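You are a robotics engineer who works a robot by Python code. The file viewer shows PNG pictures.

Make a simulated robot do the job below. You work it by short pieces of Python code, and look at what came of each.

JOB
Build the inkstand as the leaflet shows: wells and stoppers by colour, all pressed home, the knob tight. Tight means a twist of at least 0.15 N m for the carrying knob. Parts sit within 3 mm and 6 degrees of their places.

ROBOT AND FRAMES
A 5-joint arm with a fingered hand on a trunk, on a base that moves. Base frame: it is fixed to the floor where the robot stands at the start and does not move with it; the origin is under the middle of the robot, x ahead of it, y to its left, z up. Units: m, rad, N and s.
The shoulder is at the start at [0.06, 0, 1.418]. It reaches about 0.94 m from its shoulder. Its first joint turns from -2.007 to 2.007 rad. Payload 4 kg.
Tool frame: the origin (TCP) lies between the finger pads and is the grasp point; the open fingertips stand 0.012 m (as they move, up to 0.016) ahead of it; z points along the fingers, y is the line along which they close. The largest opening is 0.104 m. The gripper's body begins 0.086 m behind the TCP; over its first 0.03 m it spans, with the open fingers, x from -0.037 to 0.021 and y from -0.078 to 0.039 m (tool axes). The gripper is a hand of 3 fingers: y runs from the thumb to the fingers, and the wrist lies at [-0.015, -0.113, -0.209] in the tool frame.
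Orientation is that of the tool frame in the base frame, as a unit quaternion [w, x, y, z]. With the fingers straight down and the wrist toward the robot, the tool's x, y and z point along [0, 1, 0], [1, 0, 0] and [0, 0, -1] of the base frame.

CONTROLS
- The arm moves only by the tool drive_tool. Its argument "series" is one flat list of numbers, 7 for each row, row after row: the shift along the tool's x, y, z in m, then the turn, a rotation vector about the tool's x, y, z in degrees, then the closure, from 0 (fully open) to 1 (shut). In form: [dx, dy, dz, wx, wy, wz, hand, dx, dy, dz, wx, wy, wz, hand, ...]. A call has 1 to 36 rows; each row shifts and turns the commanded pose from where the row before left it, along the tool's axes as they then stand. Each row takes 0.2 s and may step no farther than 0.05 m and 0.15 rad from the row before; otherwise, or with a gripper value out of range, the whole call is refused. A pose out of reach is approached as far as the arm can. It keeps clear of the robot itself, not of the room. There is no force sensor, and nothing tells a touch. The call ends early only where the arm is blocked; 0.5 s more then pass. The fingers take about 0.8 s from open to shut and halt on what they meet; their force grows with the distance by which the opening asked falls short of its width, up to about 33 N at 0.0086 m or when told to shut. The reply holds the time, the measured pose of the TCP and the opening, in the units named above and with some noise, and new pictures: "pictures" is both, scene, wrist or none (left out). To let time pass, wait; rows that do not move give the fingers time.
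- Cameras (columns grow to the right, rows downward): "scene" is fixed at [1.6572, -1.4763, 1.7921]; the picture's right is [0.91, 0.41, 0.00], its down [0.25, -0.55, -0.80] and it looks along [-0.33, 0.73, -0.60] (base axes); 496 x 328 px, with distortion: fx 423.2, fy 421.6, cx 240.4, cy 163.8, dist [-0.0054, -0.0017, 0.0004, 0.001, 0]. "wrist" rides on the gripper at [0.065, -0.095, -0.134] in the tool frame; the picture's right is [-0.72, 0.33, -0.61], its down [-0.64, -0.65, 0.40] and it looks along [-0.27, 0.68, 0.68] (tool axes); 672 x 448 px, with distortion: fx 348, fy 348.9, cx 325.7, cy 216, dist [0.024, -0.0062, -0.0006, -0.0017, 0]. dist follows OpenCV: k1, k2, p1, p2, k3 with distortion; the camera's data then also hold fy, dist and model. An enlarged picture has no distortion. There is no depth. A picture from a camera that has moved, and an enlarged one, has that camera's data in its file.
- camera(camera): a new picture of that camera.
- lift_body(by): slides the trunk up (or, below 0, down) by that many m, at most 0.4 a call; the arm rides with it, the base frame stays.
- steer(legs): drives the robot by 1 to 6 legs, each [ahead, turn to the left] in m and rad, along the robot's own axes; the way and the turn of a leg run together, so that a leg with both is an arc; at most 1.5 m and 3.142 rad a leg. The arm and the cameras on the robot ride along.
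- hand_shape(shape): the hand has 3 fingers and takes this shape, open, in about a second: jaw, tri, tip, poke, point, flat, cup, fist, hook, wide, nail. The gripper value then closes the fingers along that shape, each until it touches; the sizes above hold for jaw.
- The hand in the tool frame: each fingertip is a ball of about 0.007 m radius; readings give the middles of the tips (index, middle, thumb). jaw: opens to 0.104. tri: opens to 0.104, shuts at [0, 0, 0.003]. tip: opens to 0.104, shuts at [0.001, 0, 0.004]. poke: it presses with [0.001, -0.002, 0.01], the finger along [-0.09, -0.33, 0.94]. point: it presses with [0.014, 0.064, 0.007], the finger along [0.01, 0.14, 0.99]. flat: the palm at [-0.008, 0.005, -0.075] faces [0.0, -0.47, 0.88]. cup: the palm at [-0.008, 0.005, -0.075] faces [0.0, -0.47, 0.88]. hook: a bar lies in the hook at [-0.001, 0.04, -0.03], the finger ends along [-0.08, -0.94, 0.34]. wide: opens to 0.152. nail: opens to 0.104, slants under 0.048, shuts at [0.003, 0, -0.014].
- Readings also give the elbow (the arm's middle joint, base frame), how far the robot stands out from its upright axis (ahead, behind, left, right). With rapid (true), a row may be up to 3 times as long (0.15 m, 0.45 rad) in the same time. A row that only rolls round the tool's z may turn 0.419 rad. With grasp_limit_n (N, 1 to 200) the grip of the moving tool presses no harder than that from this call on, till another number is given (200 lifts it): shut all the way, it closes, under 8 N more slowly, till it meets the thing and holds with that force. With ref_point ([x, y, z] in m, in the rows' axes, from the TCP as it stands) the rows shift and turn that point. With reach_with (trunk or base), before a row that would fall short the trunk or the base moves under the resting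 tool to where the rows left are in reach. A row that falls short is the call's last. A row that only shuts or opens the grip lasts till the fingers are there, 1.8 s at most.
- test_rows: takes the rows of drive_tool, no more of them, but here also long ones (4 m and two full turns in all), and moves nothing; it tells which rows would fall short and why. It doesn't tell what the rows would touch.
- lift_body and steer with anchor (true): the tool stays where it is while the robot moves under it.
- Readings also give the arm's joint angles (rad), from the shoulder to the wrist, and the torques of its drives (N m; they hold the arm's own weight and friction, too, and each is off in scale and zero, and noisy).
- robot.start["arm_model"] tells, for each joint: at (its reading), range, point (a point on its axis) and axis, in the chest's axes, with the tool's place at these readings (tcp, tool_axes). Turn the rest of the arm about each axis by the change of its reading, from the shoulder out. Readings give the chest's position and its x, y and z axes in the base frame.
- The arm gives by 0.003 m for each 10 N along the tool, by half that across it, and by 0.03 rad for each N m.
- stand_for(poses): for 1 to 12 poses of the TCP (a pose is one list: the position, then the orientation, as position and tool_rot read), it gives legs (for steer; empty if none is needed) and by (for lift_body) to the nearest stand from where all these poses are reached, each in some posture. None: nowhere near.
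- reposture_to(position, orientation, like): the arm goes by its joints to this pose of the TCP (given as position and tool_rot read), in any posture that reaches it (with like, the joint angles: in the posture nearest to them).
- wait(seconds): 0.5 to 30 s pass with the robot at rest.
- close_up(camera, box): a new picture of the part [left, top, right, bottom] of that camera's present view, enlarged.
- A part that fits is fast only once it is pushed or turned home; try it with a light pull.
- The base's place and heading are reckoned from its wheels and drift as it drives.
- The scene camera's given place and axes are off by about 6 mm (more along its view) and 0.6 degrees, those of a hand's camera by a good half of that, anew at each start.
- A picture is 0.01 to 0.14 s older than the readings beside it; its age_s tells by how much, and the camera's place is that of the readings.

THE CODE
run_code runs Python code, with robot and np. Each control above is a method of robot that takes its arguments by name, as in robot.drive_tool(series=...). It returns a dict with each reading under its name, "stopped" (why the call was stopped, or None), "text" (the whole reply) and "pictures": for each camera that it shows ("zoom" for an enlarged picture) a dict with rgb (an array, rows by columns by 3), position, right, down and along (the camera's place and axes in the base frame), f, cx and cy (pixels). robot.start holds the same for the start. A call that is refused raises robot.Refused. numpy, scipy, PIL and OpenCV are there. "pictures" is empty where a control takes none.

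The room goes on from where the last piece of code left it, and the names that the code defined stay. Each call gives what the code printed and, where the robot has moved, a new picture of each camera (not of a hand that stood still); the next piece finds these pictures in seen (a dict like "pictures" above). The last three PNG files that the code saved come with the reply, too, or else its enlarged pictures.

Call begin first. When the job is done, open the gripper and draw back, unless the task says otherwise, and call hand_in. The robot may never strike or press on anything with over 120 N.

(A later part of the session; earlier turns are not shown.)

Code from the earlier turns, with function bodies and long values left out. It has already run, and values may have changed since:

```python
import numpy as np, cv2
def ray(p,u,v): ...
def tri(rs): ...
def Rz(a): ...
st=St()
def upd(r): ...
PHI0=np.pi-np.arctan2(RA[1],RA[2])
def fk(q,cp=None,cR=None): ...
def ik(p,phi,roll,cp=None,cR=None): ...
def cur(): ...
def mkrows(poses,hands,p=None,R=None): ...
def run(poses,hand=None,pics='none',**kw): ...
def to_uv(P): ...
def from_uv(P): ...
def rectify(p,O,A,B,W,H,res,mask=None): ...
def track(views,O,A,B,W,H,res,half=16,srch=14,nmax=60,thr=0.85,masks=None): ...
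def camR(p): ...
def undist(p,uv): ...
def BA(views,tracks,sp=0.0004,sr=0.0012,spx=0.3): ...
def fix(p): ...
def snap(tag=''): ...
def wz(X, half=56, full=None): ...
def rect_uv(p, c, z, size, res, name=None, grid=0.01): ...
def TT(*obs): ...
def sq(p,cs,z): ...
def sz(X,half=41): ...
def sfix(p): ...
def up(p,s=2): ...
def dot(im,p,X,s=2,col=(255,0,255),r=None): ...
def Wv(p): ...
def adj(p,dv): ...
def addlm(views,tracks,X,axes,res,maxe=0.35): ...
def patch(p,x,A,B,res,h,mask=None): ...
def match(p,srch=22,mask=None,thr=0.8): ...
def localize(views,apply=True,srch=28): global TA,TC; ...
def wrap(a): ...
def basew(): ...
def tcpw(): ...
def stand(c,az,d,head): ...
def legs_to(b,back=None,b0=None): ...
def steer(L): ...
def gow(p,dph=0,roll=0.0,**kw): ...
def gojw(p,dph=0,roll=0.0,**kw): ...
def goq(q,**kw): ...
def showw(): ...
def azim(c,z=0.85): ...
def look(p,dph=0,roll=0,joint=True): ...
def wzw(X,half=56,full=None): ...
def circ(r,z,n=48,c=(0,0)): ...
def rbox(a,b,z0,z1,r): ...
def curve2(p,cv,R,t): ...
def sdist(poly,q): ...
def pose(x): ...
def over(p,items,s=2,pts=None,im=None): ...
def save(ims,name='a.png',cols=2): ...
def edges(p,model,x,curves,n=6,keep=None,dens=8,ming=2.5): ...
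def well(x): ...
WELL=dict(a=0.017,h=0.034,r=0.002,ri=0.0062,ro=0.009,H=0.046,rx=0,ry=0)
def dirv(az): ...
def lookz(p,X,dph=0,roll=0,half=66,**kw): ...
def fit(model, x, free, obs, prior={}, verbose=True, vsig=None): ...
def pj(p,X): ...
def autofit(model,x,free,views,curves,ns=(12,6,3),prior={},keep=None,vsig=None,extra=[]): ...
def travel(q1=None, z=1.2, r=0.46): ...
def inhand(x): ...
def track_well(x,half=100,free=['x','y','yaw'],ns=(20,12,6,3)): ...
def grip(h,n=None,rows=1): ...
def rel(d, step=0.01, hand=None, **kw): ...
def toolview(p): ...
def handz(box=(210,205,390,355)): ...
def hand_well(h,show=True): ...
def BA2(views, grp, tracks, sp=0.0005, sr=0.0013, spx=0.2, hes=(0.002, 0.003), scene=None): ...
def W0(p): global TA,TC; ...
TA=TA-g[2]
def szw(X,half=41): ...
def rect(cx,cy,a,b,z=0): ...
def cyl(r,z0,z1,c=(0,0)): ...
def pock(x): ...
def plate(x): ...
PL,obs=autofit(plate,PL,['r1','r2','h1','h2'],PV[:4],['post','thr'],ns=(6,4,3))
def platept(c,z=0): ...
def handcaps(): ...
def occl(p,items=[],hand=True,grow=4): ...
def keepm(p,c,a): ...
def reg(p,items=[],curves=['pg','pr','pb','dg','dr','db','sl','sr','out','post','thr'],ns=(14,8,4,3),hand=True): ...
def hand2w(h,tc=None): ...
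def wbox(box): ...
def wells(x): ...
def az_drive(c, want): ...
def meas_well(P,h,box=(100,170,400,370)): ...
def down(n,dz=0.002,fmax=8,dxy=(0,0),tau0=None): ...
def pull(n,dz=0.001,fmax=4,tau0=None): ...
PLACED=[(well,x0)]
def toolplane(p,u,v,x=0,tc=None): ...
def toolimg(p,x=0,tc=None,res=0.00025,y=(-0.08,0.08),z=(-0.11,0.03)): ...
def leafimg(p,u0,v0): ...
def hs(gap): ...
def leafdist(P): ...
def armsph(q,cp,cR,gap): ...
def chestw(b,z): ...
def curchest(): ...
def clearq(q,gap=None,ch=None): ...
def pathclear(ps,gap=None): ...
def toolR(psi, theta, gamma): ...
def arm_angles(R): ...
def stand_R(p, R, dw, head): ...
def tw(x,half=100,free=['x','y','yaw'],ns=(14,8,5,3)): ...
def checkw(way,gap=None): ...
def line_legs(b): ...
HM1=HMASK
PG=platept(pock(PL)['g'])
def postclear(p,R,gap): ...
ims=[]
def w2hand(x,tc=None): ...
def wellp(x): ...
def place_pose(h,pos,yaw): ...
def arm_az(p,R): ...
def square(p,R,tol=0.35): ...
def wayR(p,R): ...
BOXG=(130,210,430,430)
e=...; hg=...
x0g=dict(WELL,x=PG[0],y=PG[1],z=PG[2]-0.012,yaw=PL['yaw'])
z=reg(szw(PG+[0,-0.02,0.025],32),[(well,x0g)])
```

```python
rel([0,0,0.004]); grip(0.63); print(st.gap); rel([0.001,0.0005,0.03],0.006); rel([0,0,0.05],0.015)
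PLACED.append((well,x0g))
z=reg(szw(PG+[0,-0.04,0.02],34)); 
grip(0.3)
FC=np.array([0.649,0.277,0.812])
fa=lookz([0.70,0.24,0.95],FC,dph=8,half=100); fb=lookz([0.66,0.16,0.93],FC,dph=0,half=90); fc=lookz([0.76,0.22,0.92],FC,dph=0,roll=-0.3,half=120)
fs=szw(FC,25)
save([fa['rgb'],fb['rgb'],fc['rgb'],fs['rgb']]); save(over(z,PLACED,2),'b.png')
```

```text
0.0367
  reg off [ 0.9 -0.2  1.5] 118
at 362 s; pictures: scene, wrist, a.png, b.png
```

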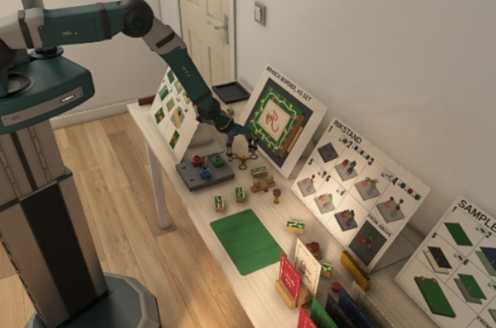

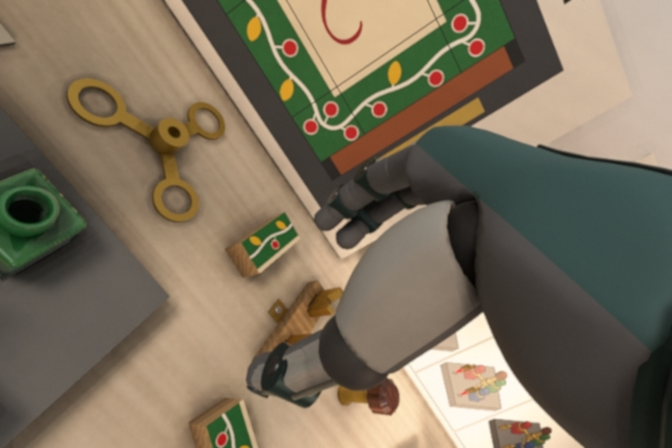

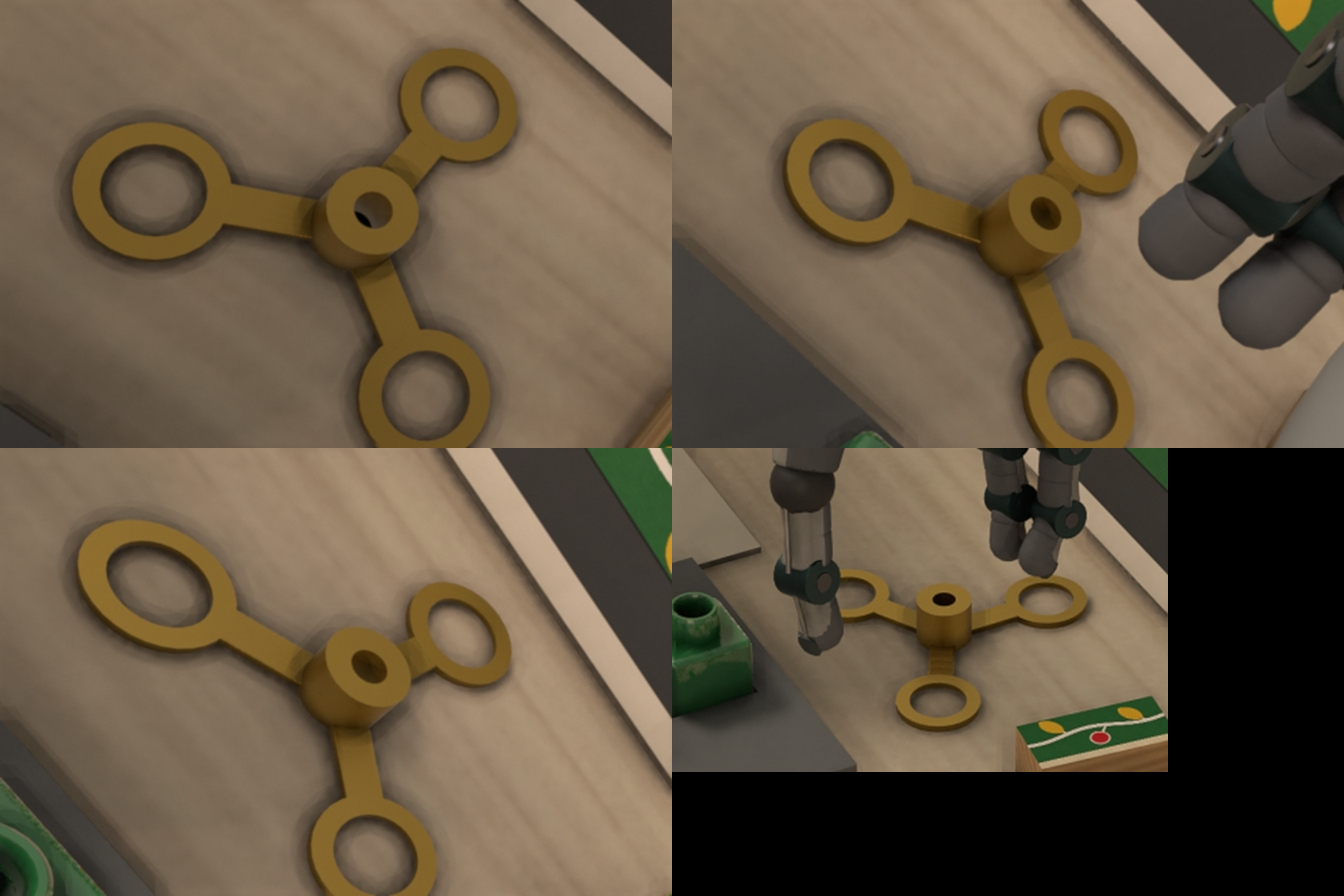

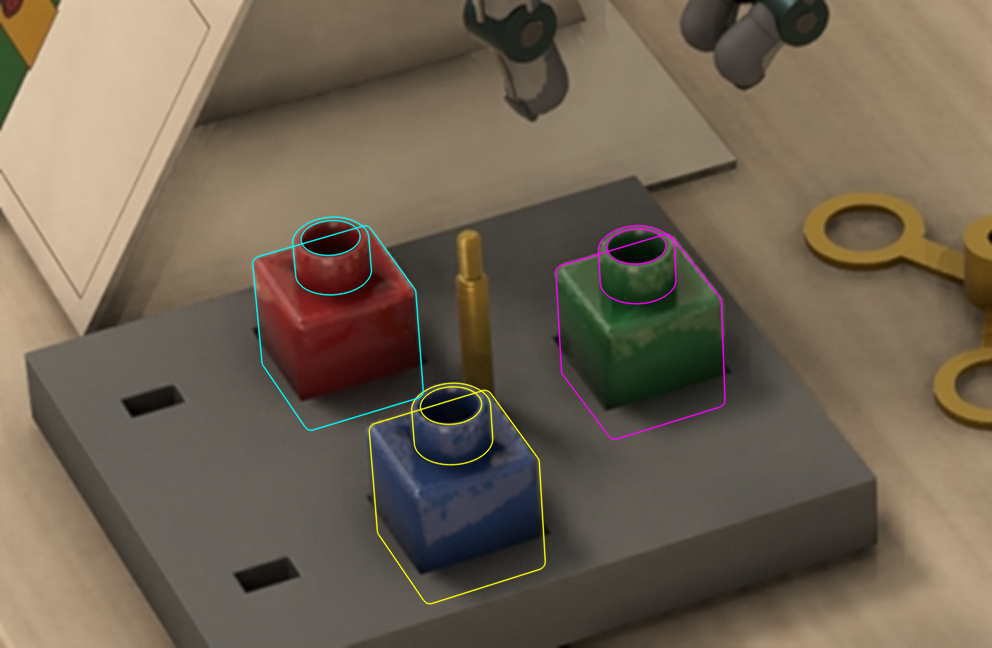

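```python
def frame(x):
    M=dict(hub=('h',cyl(x['hr'],x['t'],x['hh'])),top=('c',circ(x['hr'],x['hh'])),bore=('c',circ(x['br'],x['hh'])))
    for k in range(3):
        a=np.pi/2+k*2*np.pi/3; c=(x['R']*np.cos(a),x['R']*np.sin(a))
        M['o%d'%k]=('h',cyl(x['Ro'],0,x['t'],c)); M['i%d'%k]=('c',circ(x['Ri'],x['t'],48,c))
    return M
FCV=['top','bore','o0','o1','o2','i0','i1','i2']
top=tri([ray(fa,373,210),ray(fb,1046-672,212),ray(fc,370,667-448),ray(fs,944-672,599-448)]); print(top)
r0=tri([ray(fa,459,102),ray(fb,1089-672,140),ray(fc,460,633-448),ray(fs,1048-672,598-448)]); print(r0)
r1=tri([ray(fa,154,189),ray(fb,852-672,179),ray(fc,160,582-448)]); print(r1)
FR=dict(x=top[0][0],y=top[0][1],z=r0[0][2]-0.003,yaw=np.arctan2(*(r0[0]-top[0])[1::-1])-np.pi/2,rx=0,ry=0,hr=0.0108,hh=top[0][2]-r0[0][2]+0.003,br=0.0044,R=0.046,Ro=0.016,Ri=0.0108,t=0.003)
FR,obs=autofit(frame,FR,['x','y','z','yaw','hr','hh','br','R','Ro','Ri','t'],[fa,fb,fc,fs],FCV,ns=(12,8,5,3),vsig=0.0007)
save([over(p,[(frame,FR)],1) for p in (fa,fb,fc,fs)])
```

```text
(array([0.6529, 0.2828, 0.8189]), [0.00044510564289659973, 0.0003588362829876825, 0.0005067475788732795, 0.0003457801031589514])
(array([0.6523, 0.3294, 0.8027]), [0.0003941251501856702, 0.0005296144285107569, 0.0009270763243231459, 0.00045597836319151045])
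(array([0.613 , 0.2594, 0.8043]), [0.0007236151997955619, 0.000518348183207706, 0.0008198583565104918])
x=652.92(0.39) y=282.42(0.46) z=804.07(0.58) yaw=0.27(0.02) hr=10.98(0.04) hh=15.06(0.09) br=4.57(0.05) R=45.92(0.08) Ro=16.50(0.04) Ri=11.10(0.03) t=0.00(0.09) | n 933 med mm 0.04
  offs [[-0.1, -1.1, 0.5], [-0.3, 0.6, -0.8], [0.5, 0.3, -0.1], [-0.1, 0.1, 0.3]]
at 362 s; pictures: a.png
```

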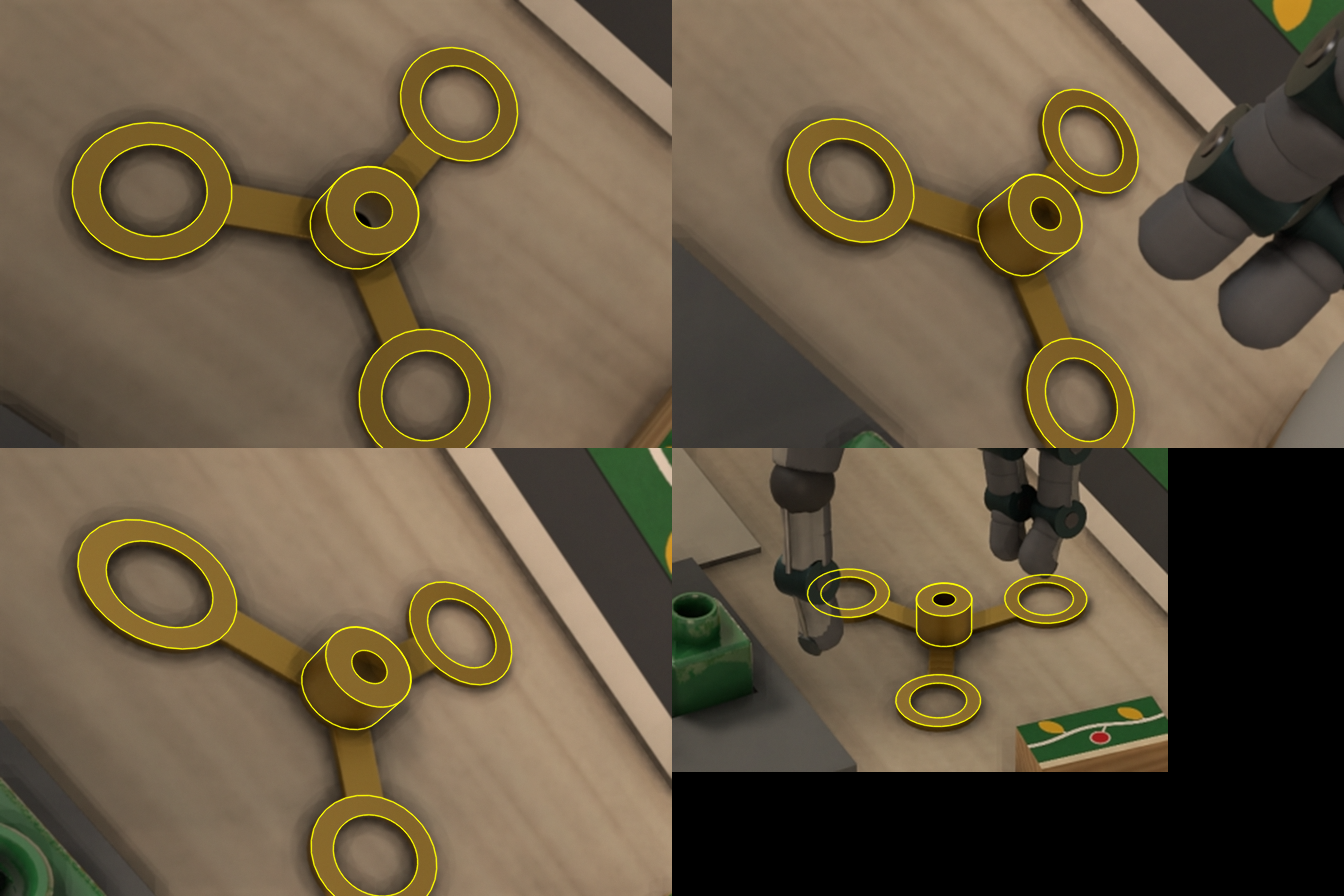

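```python
FR['t']=0.0
PC=platept((0,0)); F2=np.array([FR['x'],FR['y'],0]); print(azim(F2),azim(PC))
def tf(x,free=['x','y','yaw'],box=(150,150,420,380),ns=(12,8,5,3)):
    z=wbox(box); z['m']=occl(z,[],True,0); x,_=autofit(frame,x,free,[z],FCV,ns=ns,keep=keepm); return x,z
a=azim(F2); tg=F2+0.0015*dirv(a+90)
ps,c=checkw([(tg+[0.01,-0.01,0.92],0,0),(tg+[0,0,0.88],0,0),(tg+[0,0,0.8165],0,0)],0.034); assert c[0]>0.01
ps,c=checkw([(tg+[0.01,-0.01,0.92],0,0),(tg+[0,0,0.88],0,0),(tg+[0,0,0.85],0,0)],0.034)
run(ps,hand=0.67); upd(robot.wait(seconds=0.5)); xf,z=tf(dict(FR)); ims=[over(z,[(frame,xf)],1)]
for zz in (0.832,0.8175):
    tg=np.array([xf['x'],xf['y'],zz])+0.0015*dirv(a+90)
    rel(tg-tcpw()[0],0.006); upd(robot.wait(seconds=0.5)); showw()
    xf,z=tf(xf); e=inhand(xf)[0]; print('in hand',e); ims.append(over(z,[(frame,xf)],1))
    if np.hypot(e[0],e[1])>0.004: break
ims.append(over(szw(FC+[0,0,0.01],25),[(frame,xf)],1)); save(ims)
```

```text
94.92251289862173 95.29084311791594
Traceback (most recent call last):
  File "code82", line 7, in <module>
    ps,c=checkw([(tg+[0.01,-0.01,0.92],0,0),(tg+[0,0,0.88],0,0),(tg+[0,0,0.8165],0,0)],0.034); assert c[0]>0.01
         ~~~~~~^^^^^^^^^^^^^^^^^^^^^^^^^^^^^^^^^^^^^^^^^^^^^^^^^^^^^^^^^^^^^^^^^^^^^^^^^^^^^^
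  File "code65", line 3, in checkw
    ps=plan([(from_uv(p)[0],PHI0+np.radians(d),r) for p,d,r in way]); c=pathclear(ps,gap); print('clear',c); return ps,c
  File "code9", line 8, in plan
    if qb is None: raise Exception('no ik %s'%pn)
                   ^^^^^^^^^^^^^^^^^^^^^^^^^^^^^^
Exception: no ik [ 1.0811 -0.2601  0.8165]
at 362 s; pictures: none, as the robot has not moved
```

```python
gow([0.74,0.18,1.10]); upd(robot.lift_body(by=-0.12)); showw()
v1=snap(); HMASK=HM1; localize([v1],False)
a=azim(F2); tg=F2+0.0015*dirv(a+90)
ps,c=checkw([(tg+[0.01,-0.01,0.92],0,0),(tg+[0,0,0.88],0,0),(tg+[0,0,0.8165],0,0)],0.034); assert c[0]>0.01
ps,c=checkw([(tg+[0.01,-0.01,0.92],0,0),(tg+[0,0,0.88],0,0),(tg+[0,0,0.85],0,0)],0.034)
run(ps,hand=0.67); upd(robot.wait(seconds=0.5)); xf,z=tf(dict(FR)); ims=[over(z,[(frame,xf)],1)]
for zz in (0.832,0.8175):
    tg=np.array([xf['x'],xf['y'],zz])+0.0015*dirv(a+90)
    rel(tg-tcpw()[0],0.006); upd(robot.wait(seconds=0.5)); showw()
    xf,z=tf(xf); e=inhand(xf)[0]; print('in hand',e); ims.append(over(z,[(frame,xf)],1))
    if np.hypot(e[0],e[1])>0.004: break
ims.append(over(szw(FC+[0,0,0.01],25),[(frame,xf)],1)); save(ims)
```

```text
tcp [0.7397 0.1814 0.9803] yaw_y 87.62 z [ 0.0038  0.0012 -1.    ] q [-1.162  0.876  1.782 -0.162 -0.005] gap 0.0734 tau [  0.42 -19.78  -7.52  -1.03   0.07] chest z 1.2984
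loc n 107 d [ 1.7  2.6 -2. ] med 0.23 inl 0.93
clear [0.0005 0.0015]
Traceback (most recent call last):
  File "code83", line 5, in <module>
    ps,c=checkw([(tg+[0.01,-0.01,0.92],0,0),(tg+[0,0,0.88],0,0),(tg+[0,0,0.8165],0,0)],0.034); assert c[0]>0.01
                                                                                                      ^^^^^^^^^
AssertionError
at 366 s; pictures: scene, wrist
```

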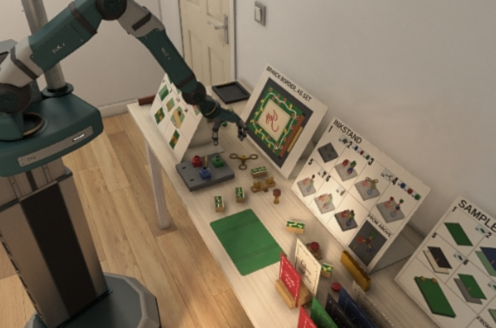

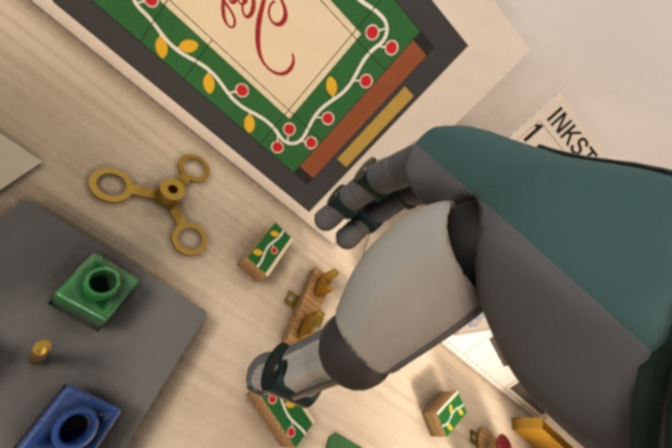

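```python
for zz in (0.8165,0.825,0.835,0.85,0.87,0.9):
    print(zz,[round(clearq(ik(from_uv(tg+[du,0,zz])[0],PHI0,0),0.04)[0],4) for du in (0,0.005,0.01,0.02,0.03)])
ps,c=checkw([(tg+[0.035,-0.0,0.92],0,0),(tg+[0.02,0,0.85],0,0),(tg+[0.01,0,0.837],0,0)],0.04); assert c[0]>0.011
run(ps,hand=0.62); upd(robot.wait(seconds=0.5)); showw(); xf,z=tf(dict(FR),ns=(20,12,8,5,3)); ims=[over(z,[(frame,xf)],1)]
ims.append(over(szw(FC+[0,-0.04,0.08],60),[(frame,xf)],1)); save(ims)
```

```text
0.8165 [np.float64(0.0155), np.float64(0.0186), np.float64(0.0218), np.float64(0.0288), np.float64(0.0351)]
0.825 [np.float64(0.0123), np.float64(0.0156), np.float64(0.019), np.float64(0.0263), np.float64(0.0339)]
0.835 [np.float64(0.0088), np.float64(0.0123), np.float64(0.016), np.float64(0.0237), np.float64(0.0316)]
0.85 [np.float64(0.0044), np.float64(0.0083), np.float64(0.0123), np.float64(0.0205), np.float64(0.0288)]
0.87 [np.float64(0.0009), np.float64(0.0051), np.float64(0.0094), np.float64(0.0179), np.float64(0.0265)]
0.9 [np.float64(0.0024), np.float64(0.0063), np.float64(0.0103), np.float64(0.0184), np.float64(0.0266)]
clear [0.0155 0.022 ]
tcp [0.6634 0.2803 0.8379] yaw_y 94.11 z [ 0.0007 -0.0019 -1.    ] q [-1.281  1.435  1.061  0.002  0.002] gap 0.0397 tau [  0.21 -24.    -8.19  -0.92   0.05] chest z 1.2984
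x=652.59(0.04) y=281.86(0.05) yaw=0.14(0.07) | n 161 med mm 0.08
at 369 s; pictures: scene, wrist, a.png
```

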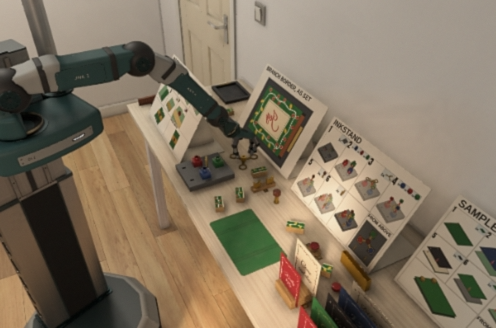

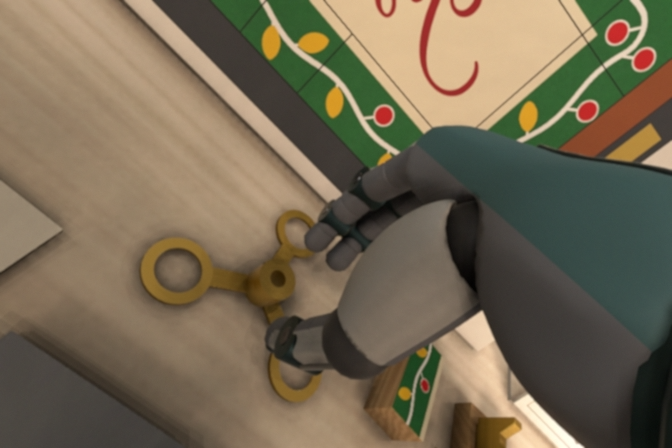

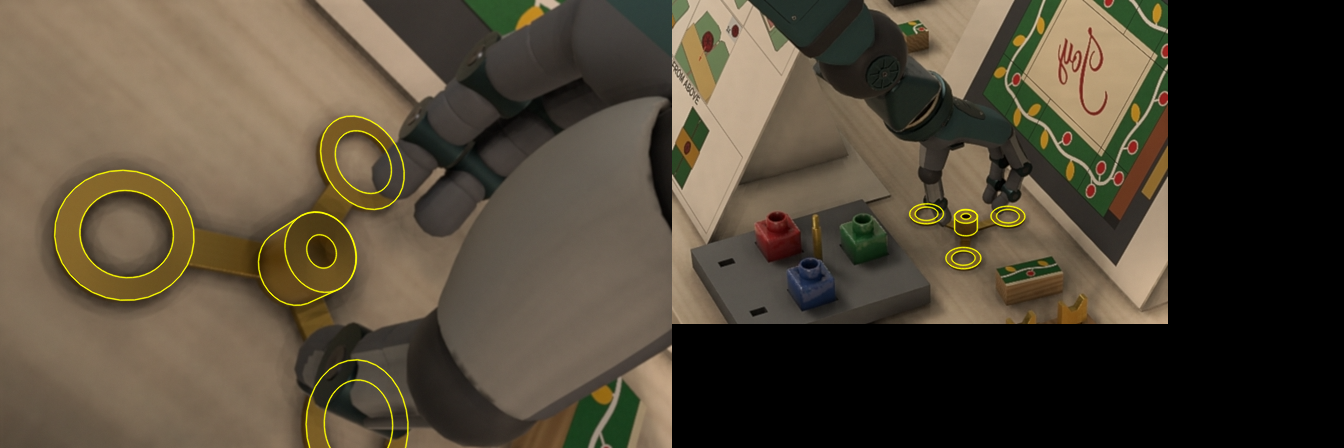

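```python
ims=[]
for zz in (0.822,0.8172):
    tg=np.array([xf['x'],xf['y'],zz])+0.001*dirv(a+90)
    rel(tg-tcpw()[0],0.005); upd(robot.wait(seconds=0.5)); showw()
    xf,z=tf(xf,['x','y','z','yaw']); e=inhand(xf)[0]; print('in hand',e); xf['z']=FR['z']; xf,z=tf(xf); e=inhand(xf)[0]; print('in hand',e)
ims.append(over(z,[(frame,xf)],1)); s_=szw(FC+[0,0,0.01],25); ims.append(s_['rgb']); save(ims)
```

```text
tcp [0.65   0.2827 0.8217] yaw_y 95.19 z [ 0.0014 -0.0037 -1.    ] q [-1.299  1.489  0.993  0.017  0.   ] gap 0.0397 tau [ -0.1  -24.36  -7.92  -1.02   0.02] chest z 1.2984
x=653.50(0.06) y=282.26(0.15) z=803.74(0.20) yaw=0.30(0.13) | n 116 med mm 0.03
in hand [-0.0034 -0.0007  0.018 ]
x=653.48(0.06) y=282.05(0.08) yaw=0.23(0.12) | n 118 med mm 0.04
in hand [-0.0033 -0.0009  0.0176]
tcp [0.6535 0.2822 0.817 ] yaw_y 95.08 z [ 0.0033 -0.003  -1.    ] q [-1.293  1.503  0.983  0.016 -0.002] gap 0.0397 tau [  0.06 -24.7   -7.94  -0.97   0.08] chest z 1.2984
x=653.16(0.05) y=283.40(0.12) z=804.14(0.18) yaw=0.29(0.10) | n 128 med mm 0.04
in hand [0.0003 0.0013 0.0129]
x=653.16(0.05) y=283.44(0.07) yaw=0.30(0.10) | n 128 med mm 0.03
in hand [0.0003 0.0013 0.0129]
at 372 s; pictures: scene, wrist, a.png
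```

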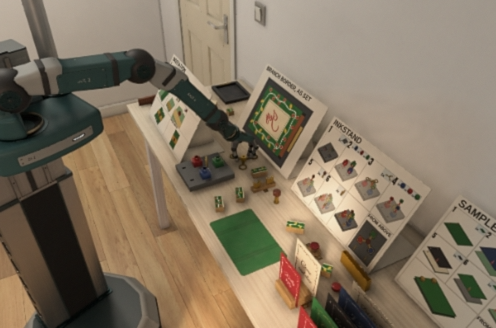

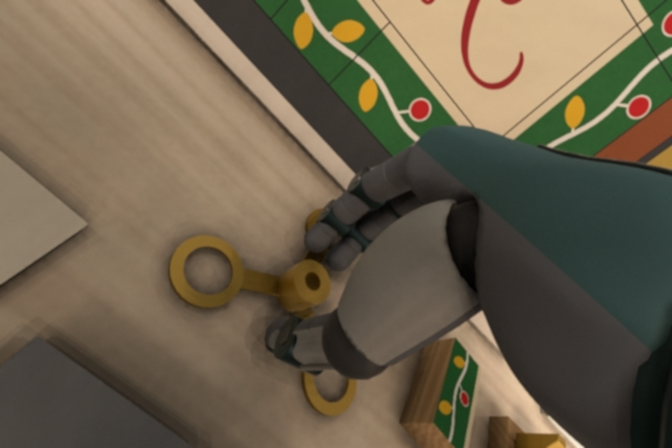

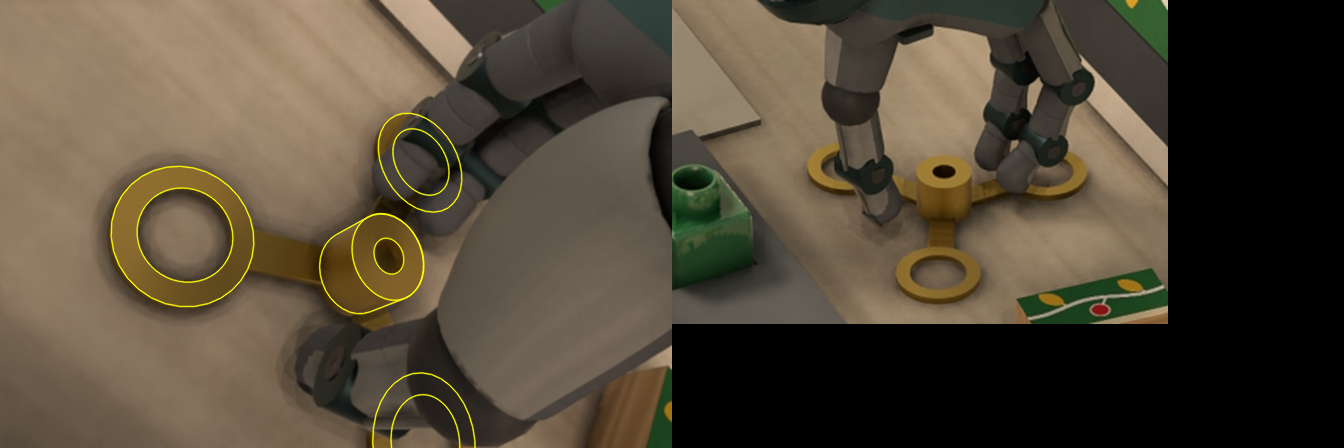

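```python
rel([-0.0012,0.001,0]); upd(robot.wait(seconds=0.5)); xf,z=tf(xf); print(inhand(xf)[0])
hf=w2hand(xf)
grip(1.0,10); print(st.gap,st.tips.ravel())
rel([0,0,0.005]); rel([0.012,0,0.012]); upd(robot.wait(seconds=0.7))
def hand_frame(h,ns=(20,12,8,5,3),box=(150,150,420,420)):
    p=handz(box); m=occl(Wv(p),[],True,0); tv=toolview(p); tv['m']=m
    h,obs=autofit(frame,h,['x','y','z','yaw','rx','ry'],[tv],FCV,ns=ns,keep=keepm)
    return h,over(tv,[(frame,h)],1)
print(hf); hf,im=hand_frame(hf); save([im,szw(FC+[0,0,0.02],25)['rgb']]); print(st.gap,st.tips.ravel())
```

```text
x=652.49(0.06) y=281.98(0.07) yaw=0.12(0.11) | n 127 med mm 0.11
[-0.0009 -0.0011  0.0126]
0.0156 [ 0.0059  0.0144  0.0039 -0.01    0.0134  0.0034 -0.0002 -0.0153  0.0033]
{'x': np.float64(-0.001056314041871719), 'y': np.float64(-0.0009354647192314938), 'z': np.float64(-0.012634223365358115), 'yaw': np.float64(-1.6593069672924803), 'rx': np.float64(0.001104333140498955), 'ry': np.float64(-0.003845159956592376), 'hr': np.float64(0.010976886382015449), 'hh': np.float64(0.015056009255381714), 'br': np.float64(0.0045680643245775915), 'R': np.float64(0.04592484083353627), 'Ro': np.float64(0.01650489161080133), 'Ri': np.float64(0.011097772406239768), 't': 0.0}
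x=0.74(0.13) y=-1.93(0.09) z=-12.78(0.20) yaw=-94.26(0.11) rx=0.05(0.26) ry=0.55(0.40) | n 105 med mm 0.05
0.0155 [ 0.0059  0.0146  0.0046 -0.0111  0.0132  0.0039 -0.0002 -0.0153  0.0033]
at 378 s; pictures: scene, wrist, a.png
```

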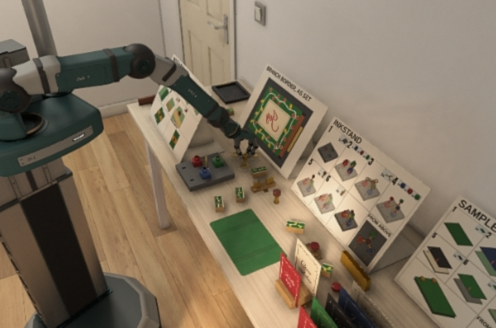

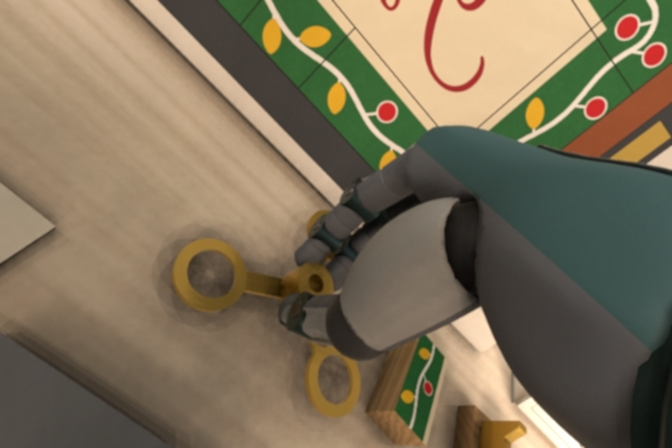

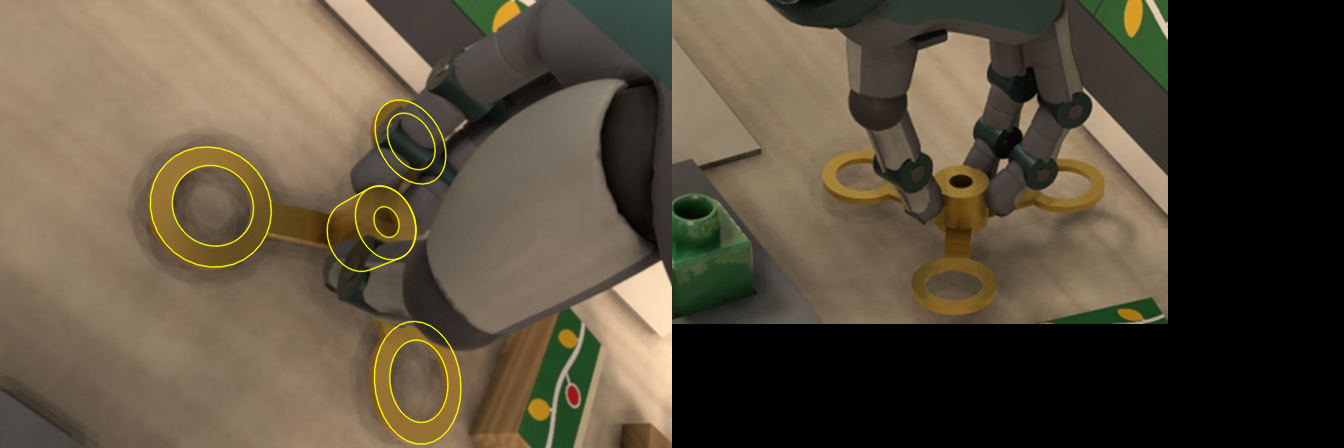

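```python
def meas_frame(h,P,box=(150,150,420,420)):
    h,_=hand_frame(h,ns=(12,8,5,3)); xw=hand2w(h)
    vw=reg(wbox((40,130,450,448)),[(frame,xw)]); vsn=reg(szw(PC+[0,0,0.03],38),[(frame,xw)])
    o=vw['off']; xw.update(x=xw['x']+o[0],y=xw['y']+o[1],z=xw['z']+o[2])
    e0=np.array([xw['x'],xw['y'],xw['z']])-P; print('wrist only',(e0*1000).round(2),'tilt',np.degrees([xw['rx'],xw['ry']]).round(1),'yaw',np.degrees(xw['yaw']).round(2))
    xw,obs=autofit(frame,xw,['x','y','z','yaw','rx','ry'],[vw,vsn],FCV,ns=(6,4,3),keep=keepm)
    e=np.array([xw['x'],xw['y'],xw['z']])-P; print('REL mm',(e*1000).round(2),'yaw err',round(np.degrees(xw['yaw']-PL['yaw']),2))
    save([over(vw,[(plate,PL),(frame,xw)],1),over(vsn,[(frame,xw)],2)]); return h,xw,e
p,R=tcpw()
pp,RR=place_pose(hf,PC+[0,0,0.065],PL['yaw']); print(pp,np.degrees(arm_angles(RR)),arm_az(pp,RR))
ps,c=checkw([([0.685,0.28,0.87],0,0),([0.70,0.27,0.93],0,0),([0.70,0.14,0.93],0,0),(pp+[0,0,0.02],0,0),(pp,0,0)]); assert c[0]>0.012
run(ps); upd(robot.wait(seconds=0.5)); showw()
hf,xw,e=meas_frame(hf,PC)
```

```text
[0.6611 0.1238 0.9027] [ 94.5265 142.4455  -0.0753] (np.float64(95.44055170991062), np.float64(94.52654158743763))
clear [0.0226 0.0366]
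tcp [0.6605 0.1248 0.9056] yaw_y 95.34 z [-0.0019 -0.0007 -1.    ] q [-1.304  1.005  1.894 -0.403  0.003] gap 0.0155 tau [  0.42 -20.54  -4.91  -1.07   0.1 ] chest z 1.2984
x=0.69(0.13) y=-1.86(0.09) z=-12.72(0.20) yaw=-94.21(0.11) rx=0.64(0.26) ry=0.90(0.42) | n 111 med mm 0.06
  reg off [-0.9  0.9  0.2] 111
  reg off [ 0.9 -0.1  1.3] 87
wrist only [-1.63  1.72 68.13] tilt [-1.   0.7] yaw 1.12
x=661.57(0.06) y=124.21(0.08) z=891.66(0.09) yaw=1.03(0.09) rx=-0.84(0.16) ry=0.55(0.16) | n 164 med mm 0.07
REL mm [-1.43 -0.65 66.71] yaw err 0.7
at 381 s; pictures: scene, wrist, a.png
```

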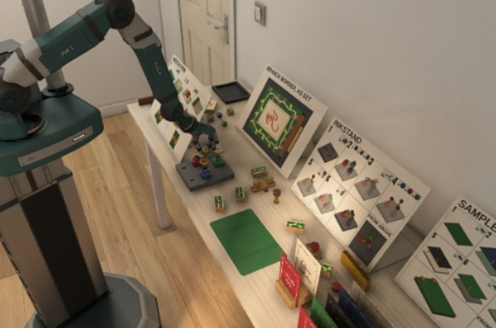

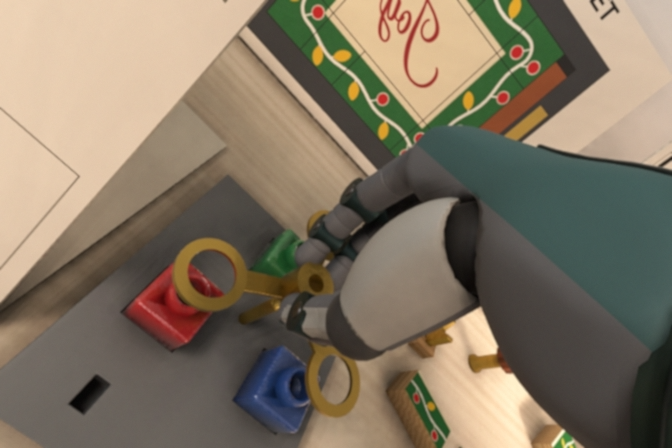

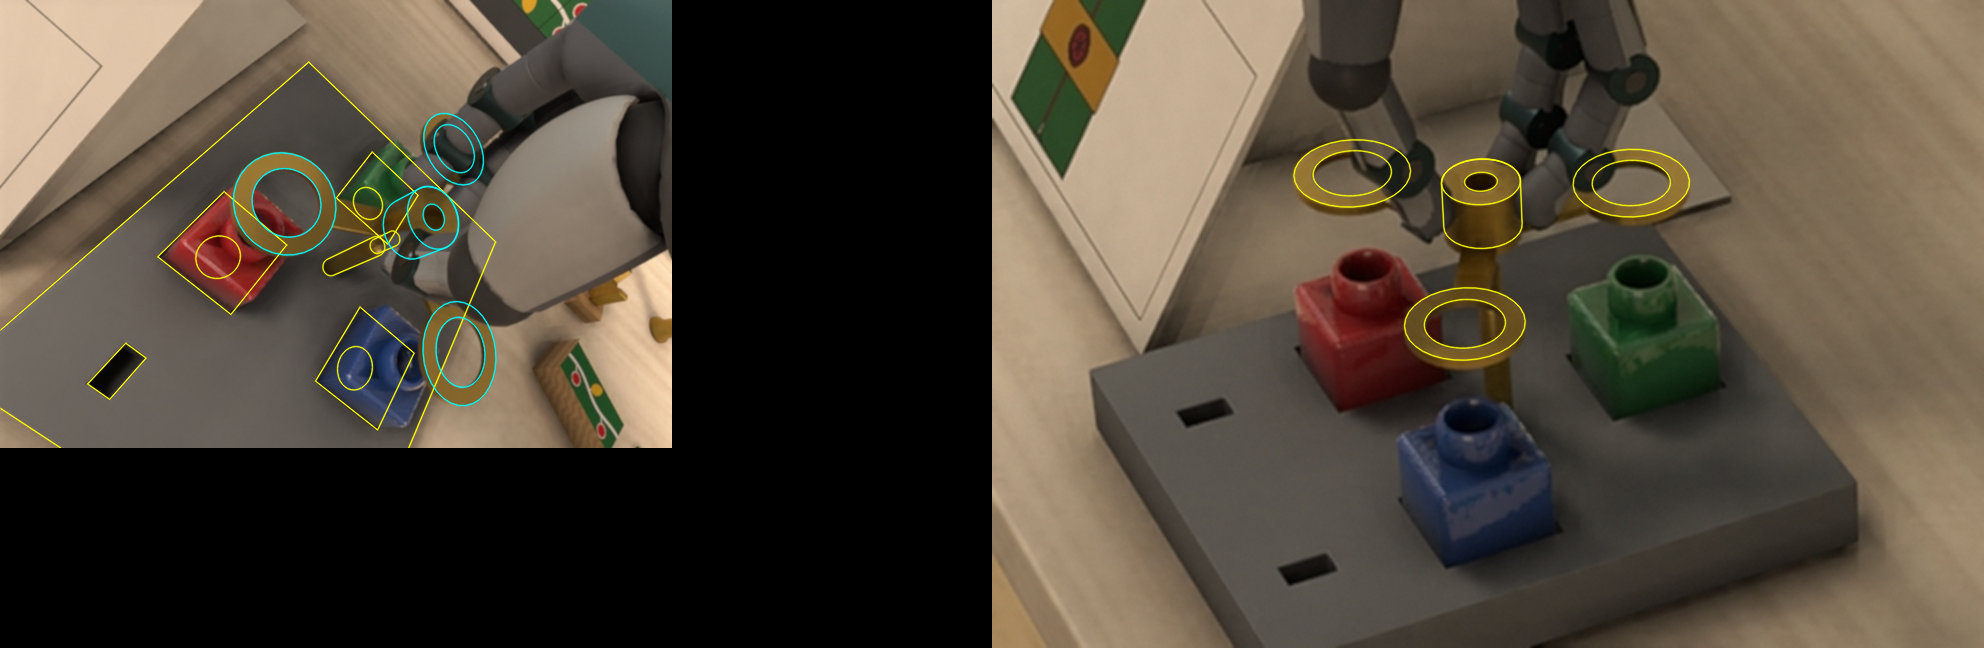

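```python
def relr(d,dph=0,dro=0,n=2,**kw):
    p,ph,ro=cur(); d=Rz(TA)@np.array(d,float)
    P=[fk(ik(p+d*i/n,ph+np.radians(dph)*i/n,ro+np.radians(dro)*i/n)) for i in range(n+1)]
    r=upd(robot.drive_tool(series=mkrows(P[1:],[st.hand]*n,*P[0]),pictures='none',**kw))
    if r['stopped']: print(r['text'])
    return r
relr([-e[0],-e[1],0.0605-e[2]],-0.8,0.3); upd(robot.wait(seconds=0.5)); showw()
hf,xw,e=meas_frame(hf,PC)
if np.abs(e[:2]).max()>0.0005:
    rel([-e[0]*0.8,-e[1]*0.8,0]); upd(robot.wait(seconds=0.5)); hf,xw,e=meas_frame(hf,PC)
```

```text
tcp [0.6629 0.1254 0.8976] yaw_y 94.94 z [-0.0072  0.0187 -0.9998] q [-1.3    1.028  1.888 -0.442  0.009] gap 0.0155 tau [  0.46 -20.54  -4.6   -1.13   0.02] chest z 1.2984
x=0.56(0.15) y=-1.62(0.09) z=-12.73(0.20) yaw=-95.77(0.12) rx=0.39(0.30) ry=0.56(0.45) | n 107 med mm 0.04
  reg off [-0.7 -1.  -0.6] 104
  reg off [ 0.8 -0.1  1.3] 74
wrist only [ 0.7   0.47 59.32] tilt [0.5 0.8] yaw -0.83
x=662.82(0.06) y=125.67(0.07) z=884.83(0.09) yaw=-1.05(0.09) rx=0.88(0.16) ry=0.53(0.17) | n 160 med mm 0.05
REL mm [-0.18  0.81 59.89] yaw err -1.39
x=0.57(0.15) y=-1.63(0.09) z=-12.75(0.20) yaw=-95.78(0.12) rx=0.38(0.30) ry=0.53(0.45) | n 107 med mm 0.05
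  reg off [-0.7 -1.1 -0.6] 104
  reg off [ 0.9 -0.1  1.3] 75
wrist only [ 0.69  0.46 59.35] tilt [0.5 0.7] yaw -0.83
x=662.82(0.06) y=125.65(0.08) z=884.88(0.09) yaw=-1.06(0.09) rx=0.88(0.17) ry=0.52(0.17) | n 158 med mm 0.05
REL mm [-0.18  0.79 59.93] yaw err -1.39
at 383 s; pictures: scene, wrist, a.png
```

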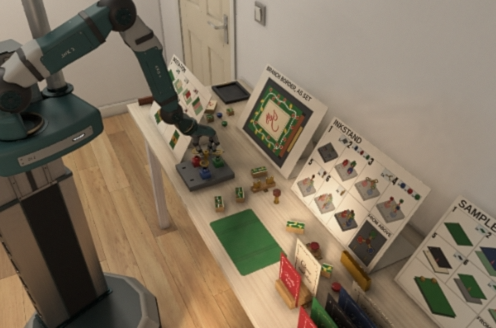

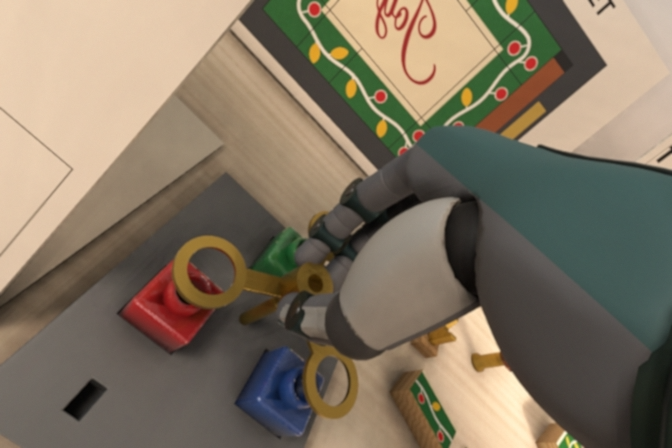

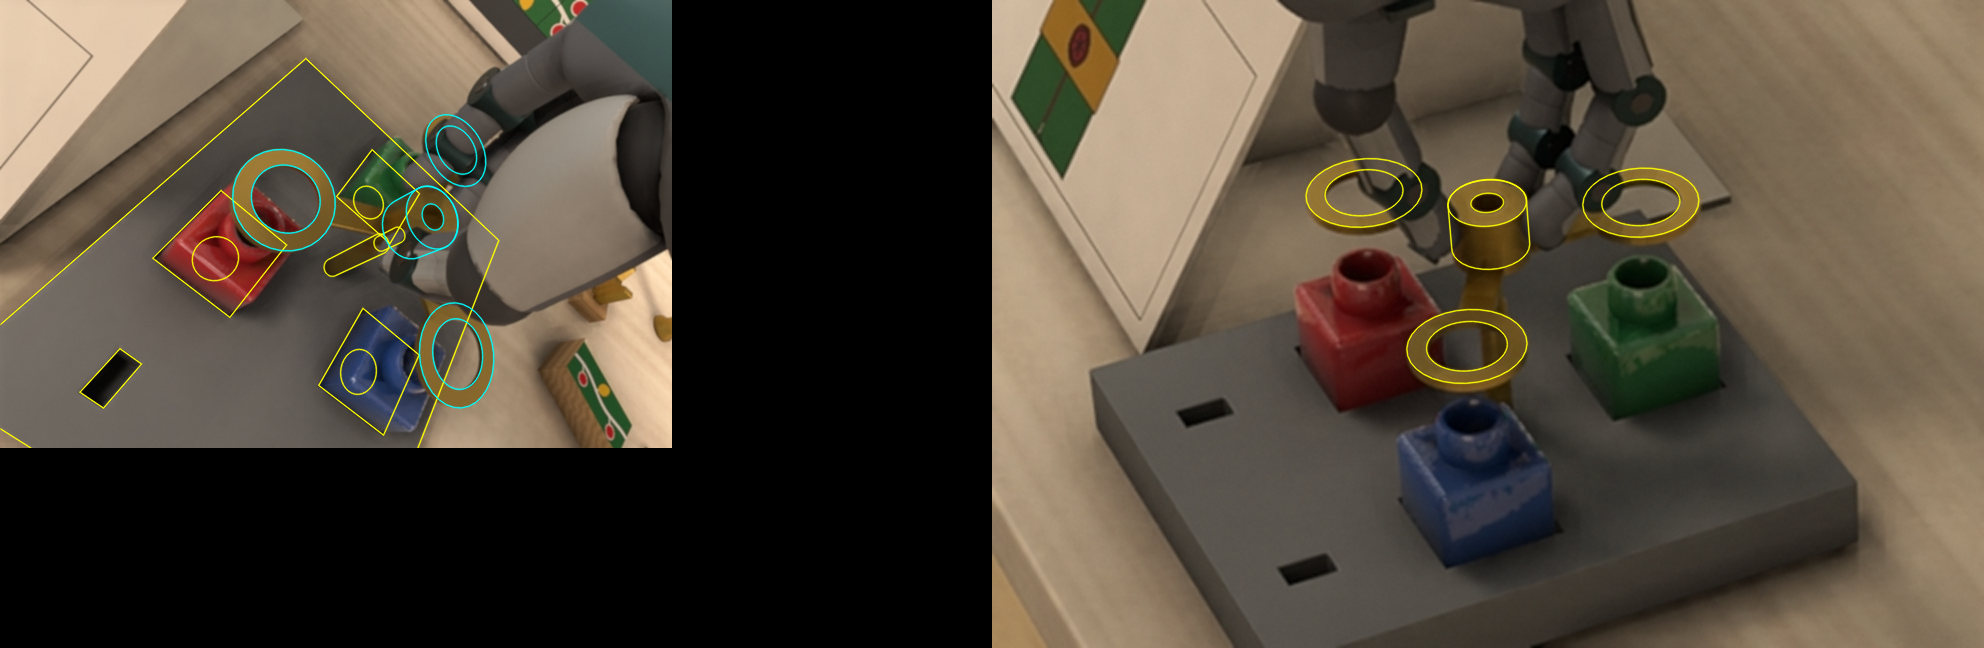

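```python
relr([0.0002,-0.0003,-0.001],0.6,-1.2); upd(robot.wait(seconds=0.5)); hf,xw,e=meas_frame(hf,PC)
if np.abs(e[:2]).max()<0.0013:
    tau0=down(4,(e[2]-0.0465)/4,fmax=3,dxy=(-e[0],-e[1])); upd(robot.wait(seconds=0.5))
    hf,xw,e=meas_frame(hf,PC)
```

```text
x=0.60(0.15) y=-1.64(0.09) z=-12.78(0.20) yaw=-95.75(0.12) rx=0.33(0.29) ry=0.39(0.46) | n 109 med mm 0.05
  reg off [-0.9 -0.   0.9] 108
  reg off [ 0.9 -0.1  1.3] 78
wrist only [ 0.41 -1.19 59.67] tilt [ 0.1 -0.1] yaw 0.06
x=663.65(0.06) y=124.56(0.08) z=883.77(0.09) yaw=0.04(0.09) rx=0.36(0.17) ry=-0.27(0.18) | n 157 med mm 0.05
REL mm [ 0.65 -0.29 58.83] yaw err -0.29
cmd -3.1 got -3.5 F 2.0 tcp [662.6 125.1 893. ] dtau [ 0.99  1.08  0.99 -0.05 -0.04] gap 0.0153
cmd -6.2 got -7.1 F 0.5 tcp [662.8 125.8 889.4] dtau [-0.15  0.27  0.08 -0.06  0.  ] gap 0.0153
cmd -9.2 got -10.3 F 1.0 tcp [662.  124.4 886.2] dtau [ 0.14  0.54  0.16 -0.04  0.01] gap 0.0153
cmd -12.3 got -12.7 F -0.9 tcp [662.4 123.8 883.8] dtau [-0.39 -0.5   0.44 -0.04 -0.01] gap 0.0153
x=0.42(0.13) y=-1.56(0.08) z=-12.78(0.19) yaw=-94.43(0.11) rx=0.54(0.25) ry=-0.12(0.30) | n 109 med mm 0.05
  reg off [-0.2 -0.8 -0.3] 106
  reg off [ 0.9 -0.1  1.3] 74
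wrist only [ 0.81 -1.29 45.92] tilt [0.6 0.2] yaw 1.49
x=662.56(0.06) y=124.20(0.08) z=871.52(0.09) yaw=1.38(0.09) rx=0.72(0.16) ry=0.09(0.17) | n 160 med mm 0.06
REL mm [-0.44 -0.66 46.58] yaw err 1.05
at 387 s; pictures: scene, wrist, a.png
```

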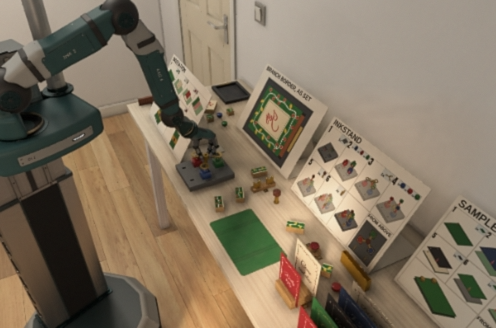

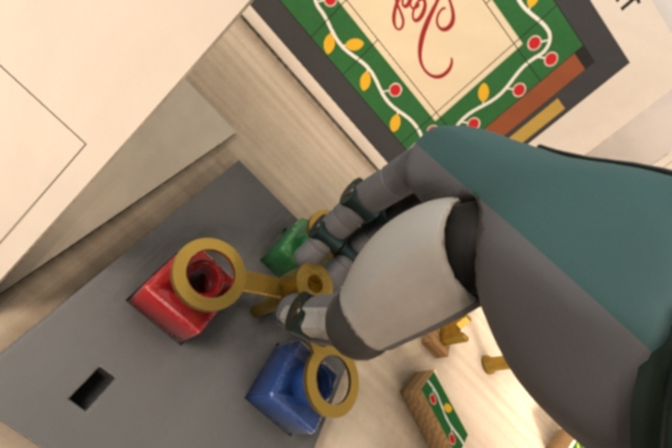

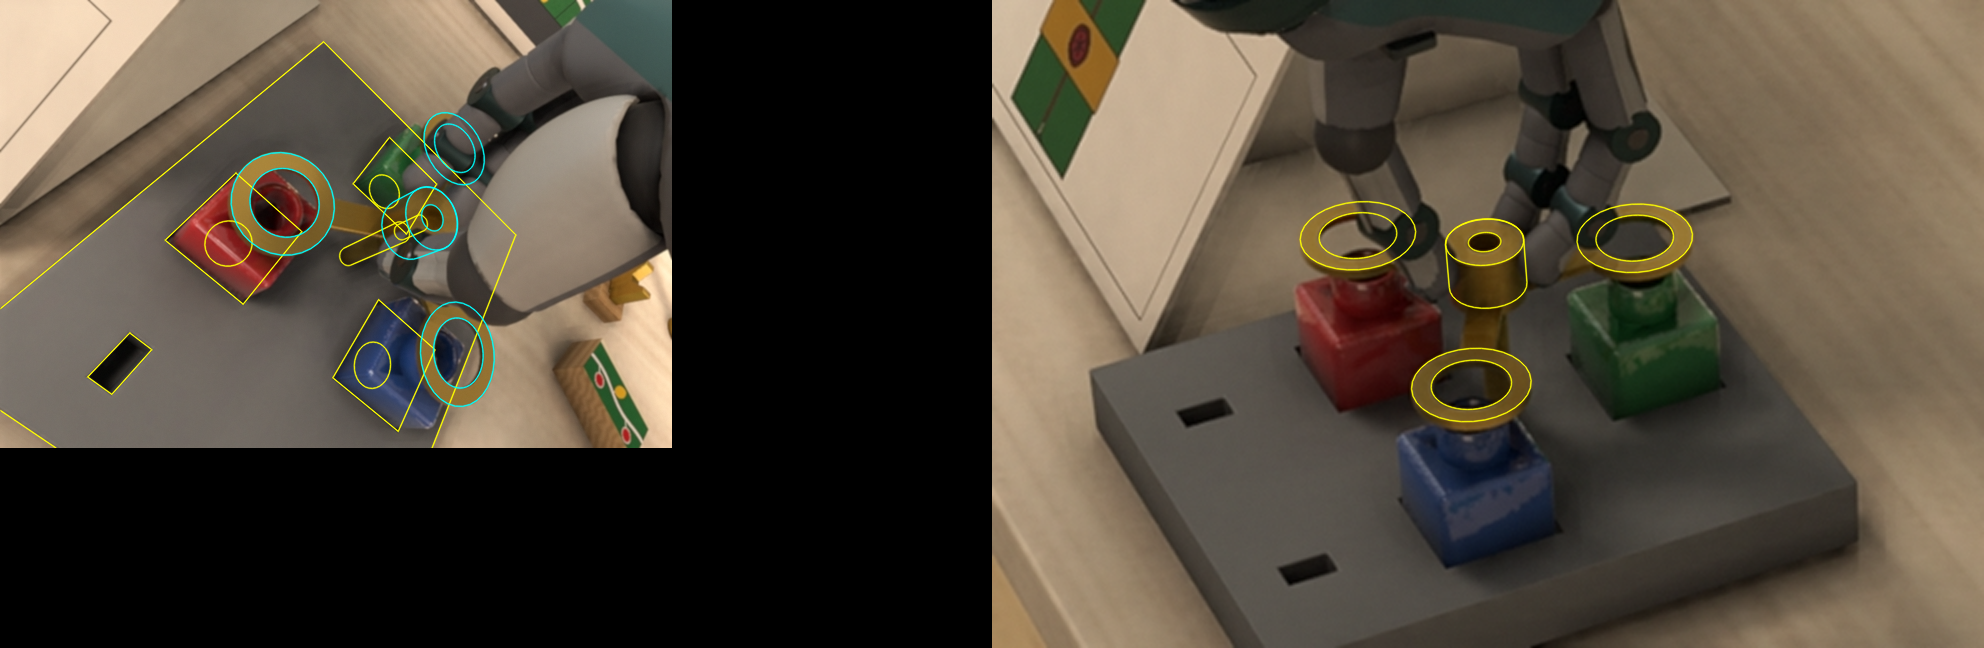

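```python
relr([0.0004,0.0006,-0.0012],0.3,0.7)
down(3,0.002,fmax=3,tau0=tau0); upd(robot.wait(seconds=0.5))
hf,xw,e=meas_frame(hf,PC)
```

```text
cmd -2.0 got -2.1 F -0.3 tcp [662.4 125.5 879.4] dtau [ 0.54 -0.14  0.4   0.05 -0.11] gap 0.0153
cmd -4.0 got -2.9 F 0.5 tcp [661.5 124.7 878.6] dtau [ 0.44  0.29 -0.08  0.07 -0.08] gap 0.0153
cmd -6.0 got -5.4 F 0.6 tcp [661.5 124.  876.1] dtau [-0.14  0.3   0.67 -0.08 -0.04] gap 0.0156
x=0.64(0.15) y=-1.78(0.11) z=-12.55(0.21) yaw=-95.38(0.14) rx=-0.31(0.32) ry=1.16(0.47) | n 102 med mm 0.06
  reg off [-1.4 -0.5 -0.4] 106
  reg off [ 0.9 -0.1  1.3] 74
wrist only [-1.13 -0.59 38.15] tilt [-1.  -0.5] yaw 0.07
x=663.22(0.06) y=124.53(0.08) z=863.96(0.10) yaw=-0.10(0.10) rx=-0.98(0.17) ry=-0.70(0.18) | n 157 med mm 0.07
REL mm [ 0.21 -0.32 39.01] yaw err -0.43
at 390 s; pictures: scene, wrist, a.png
```

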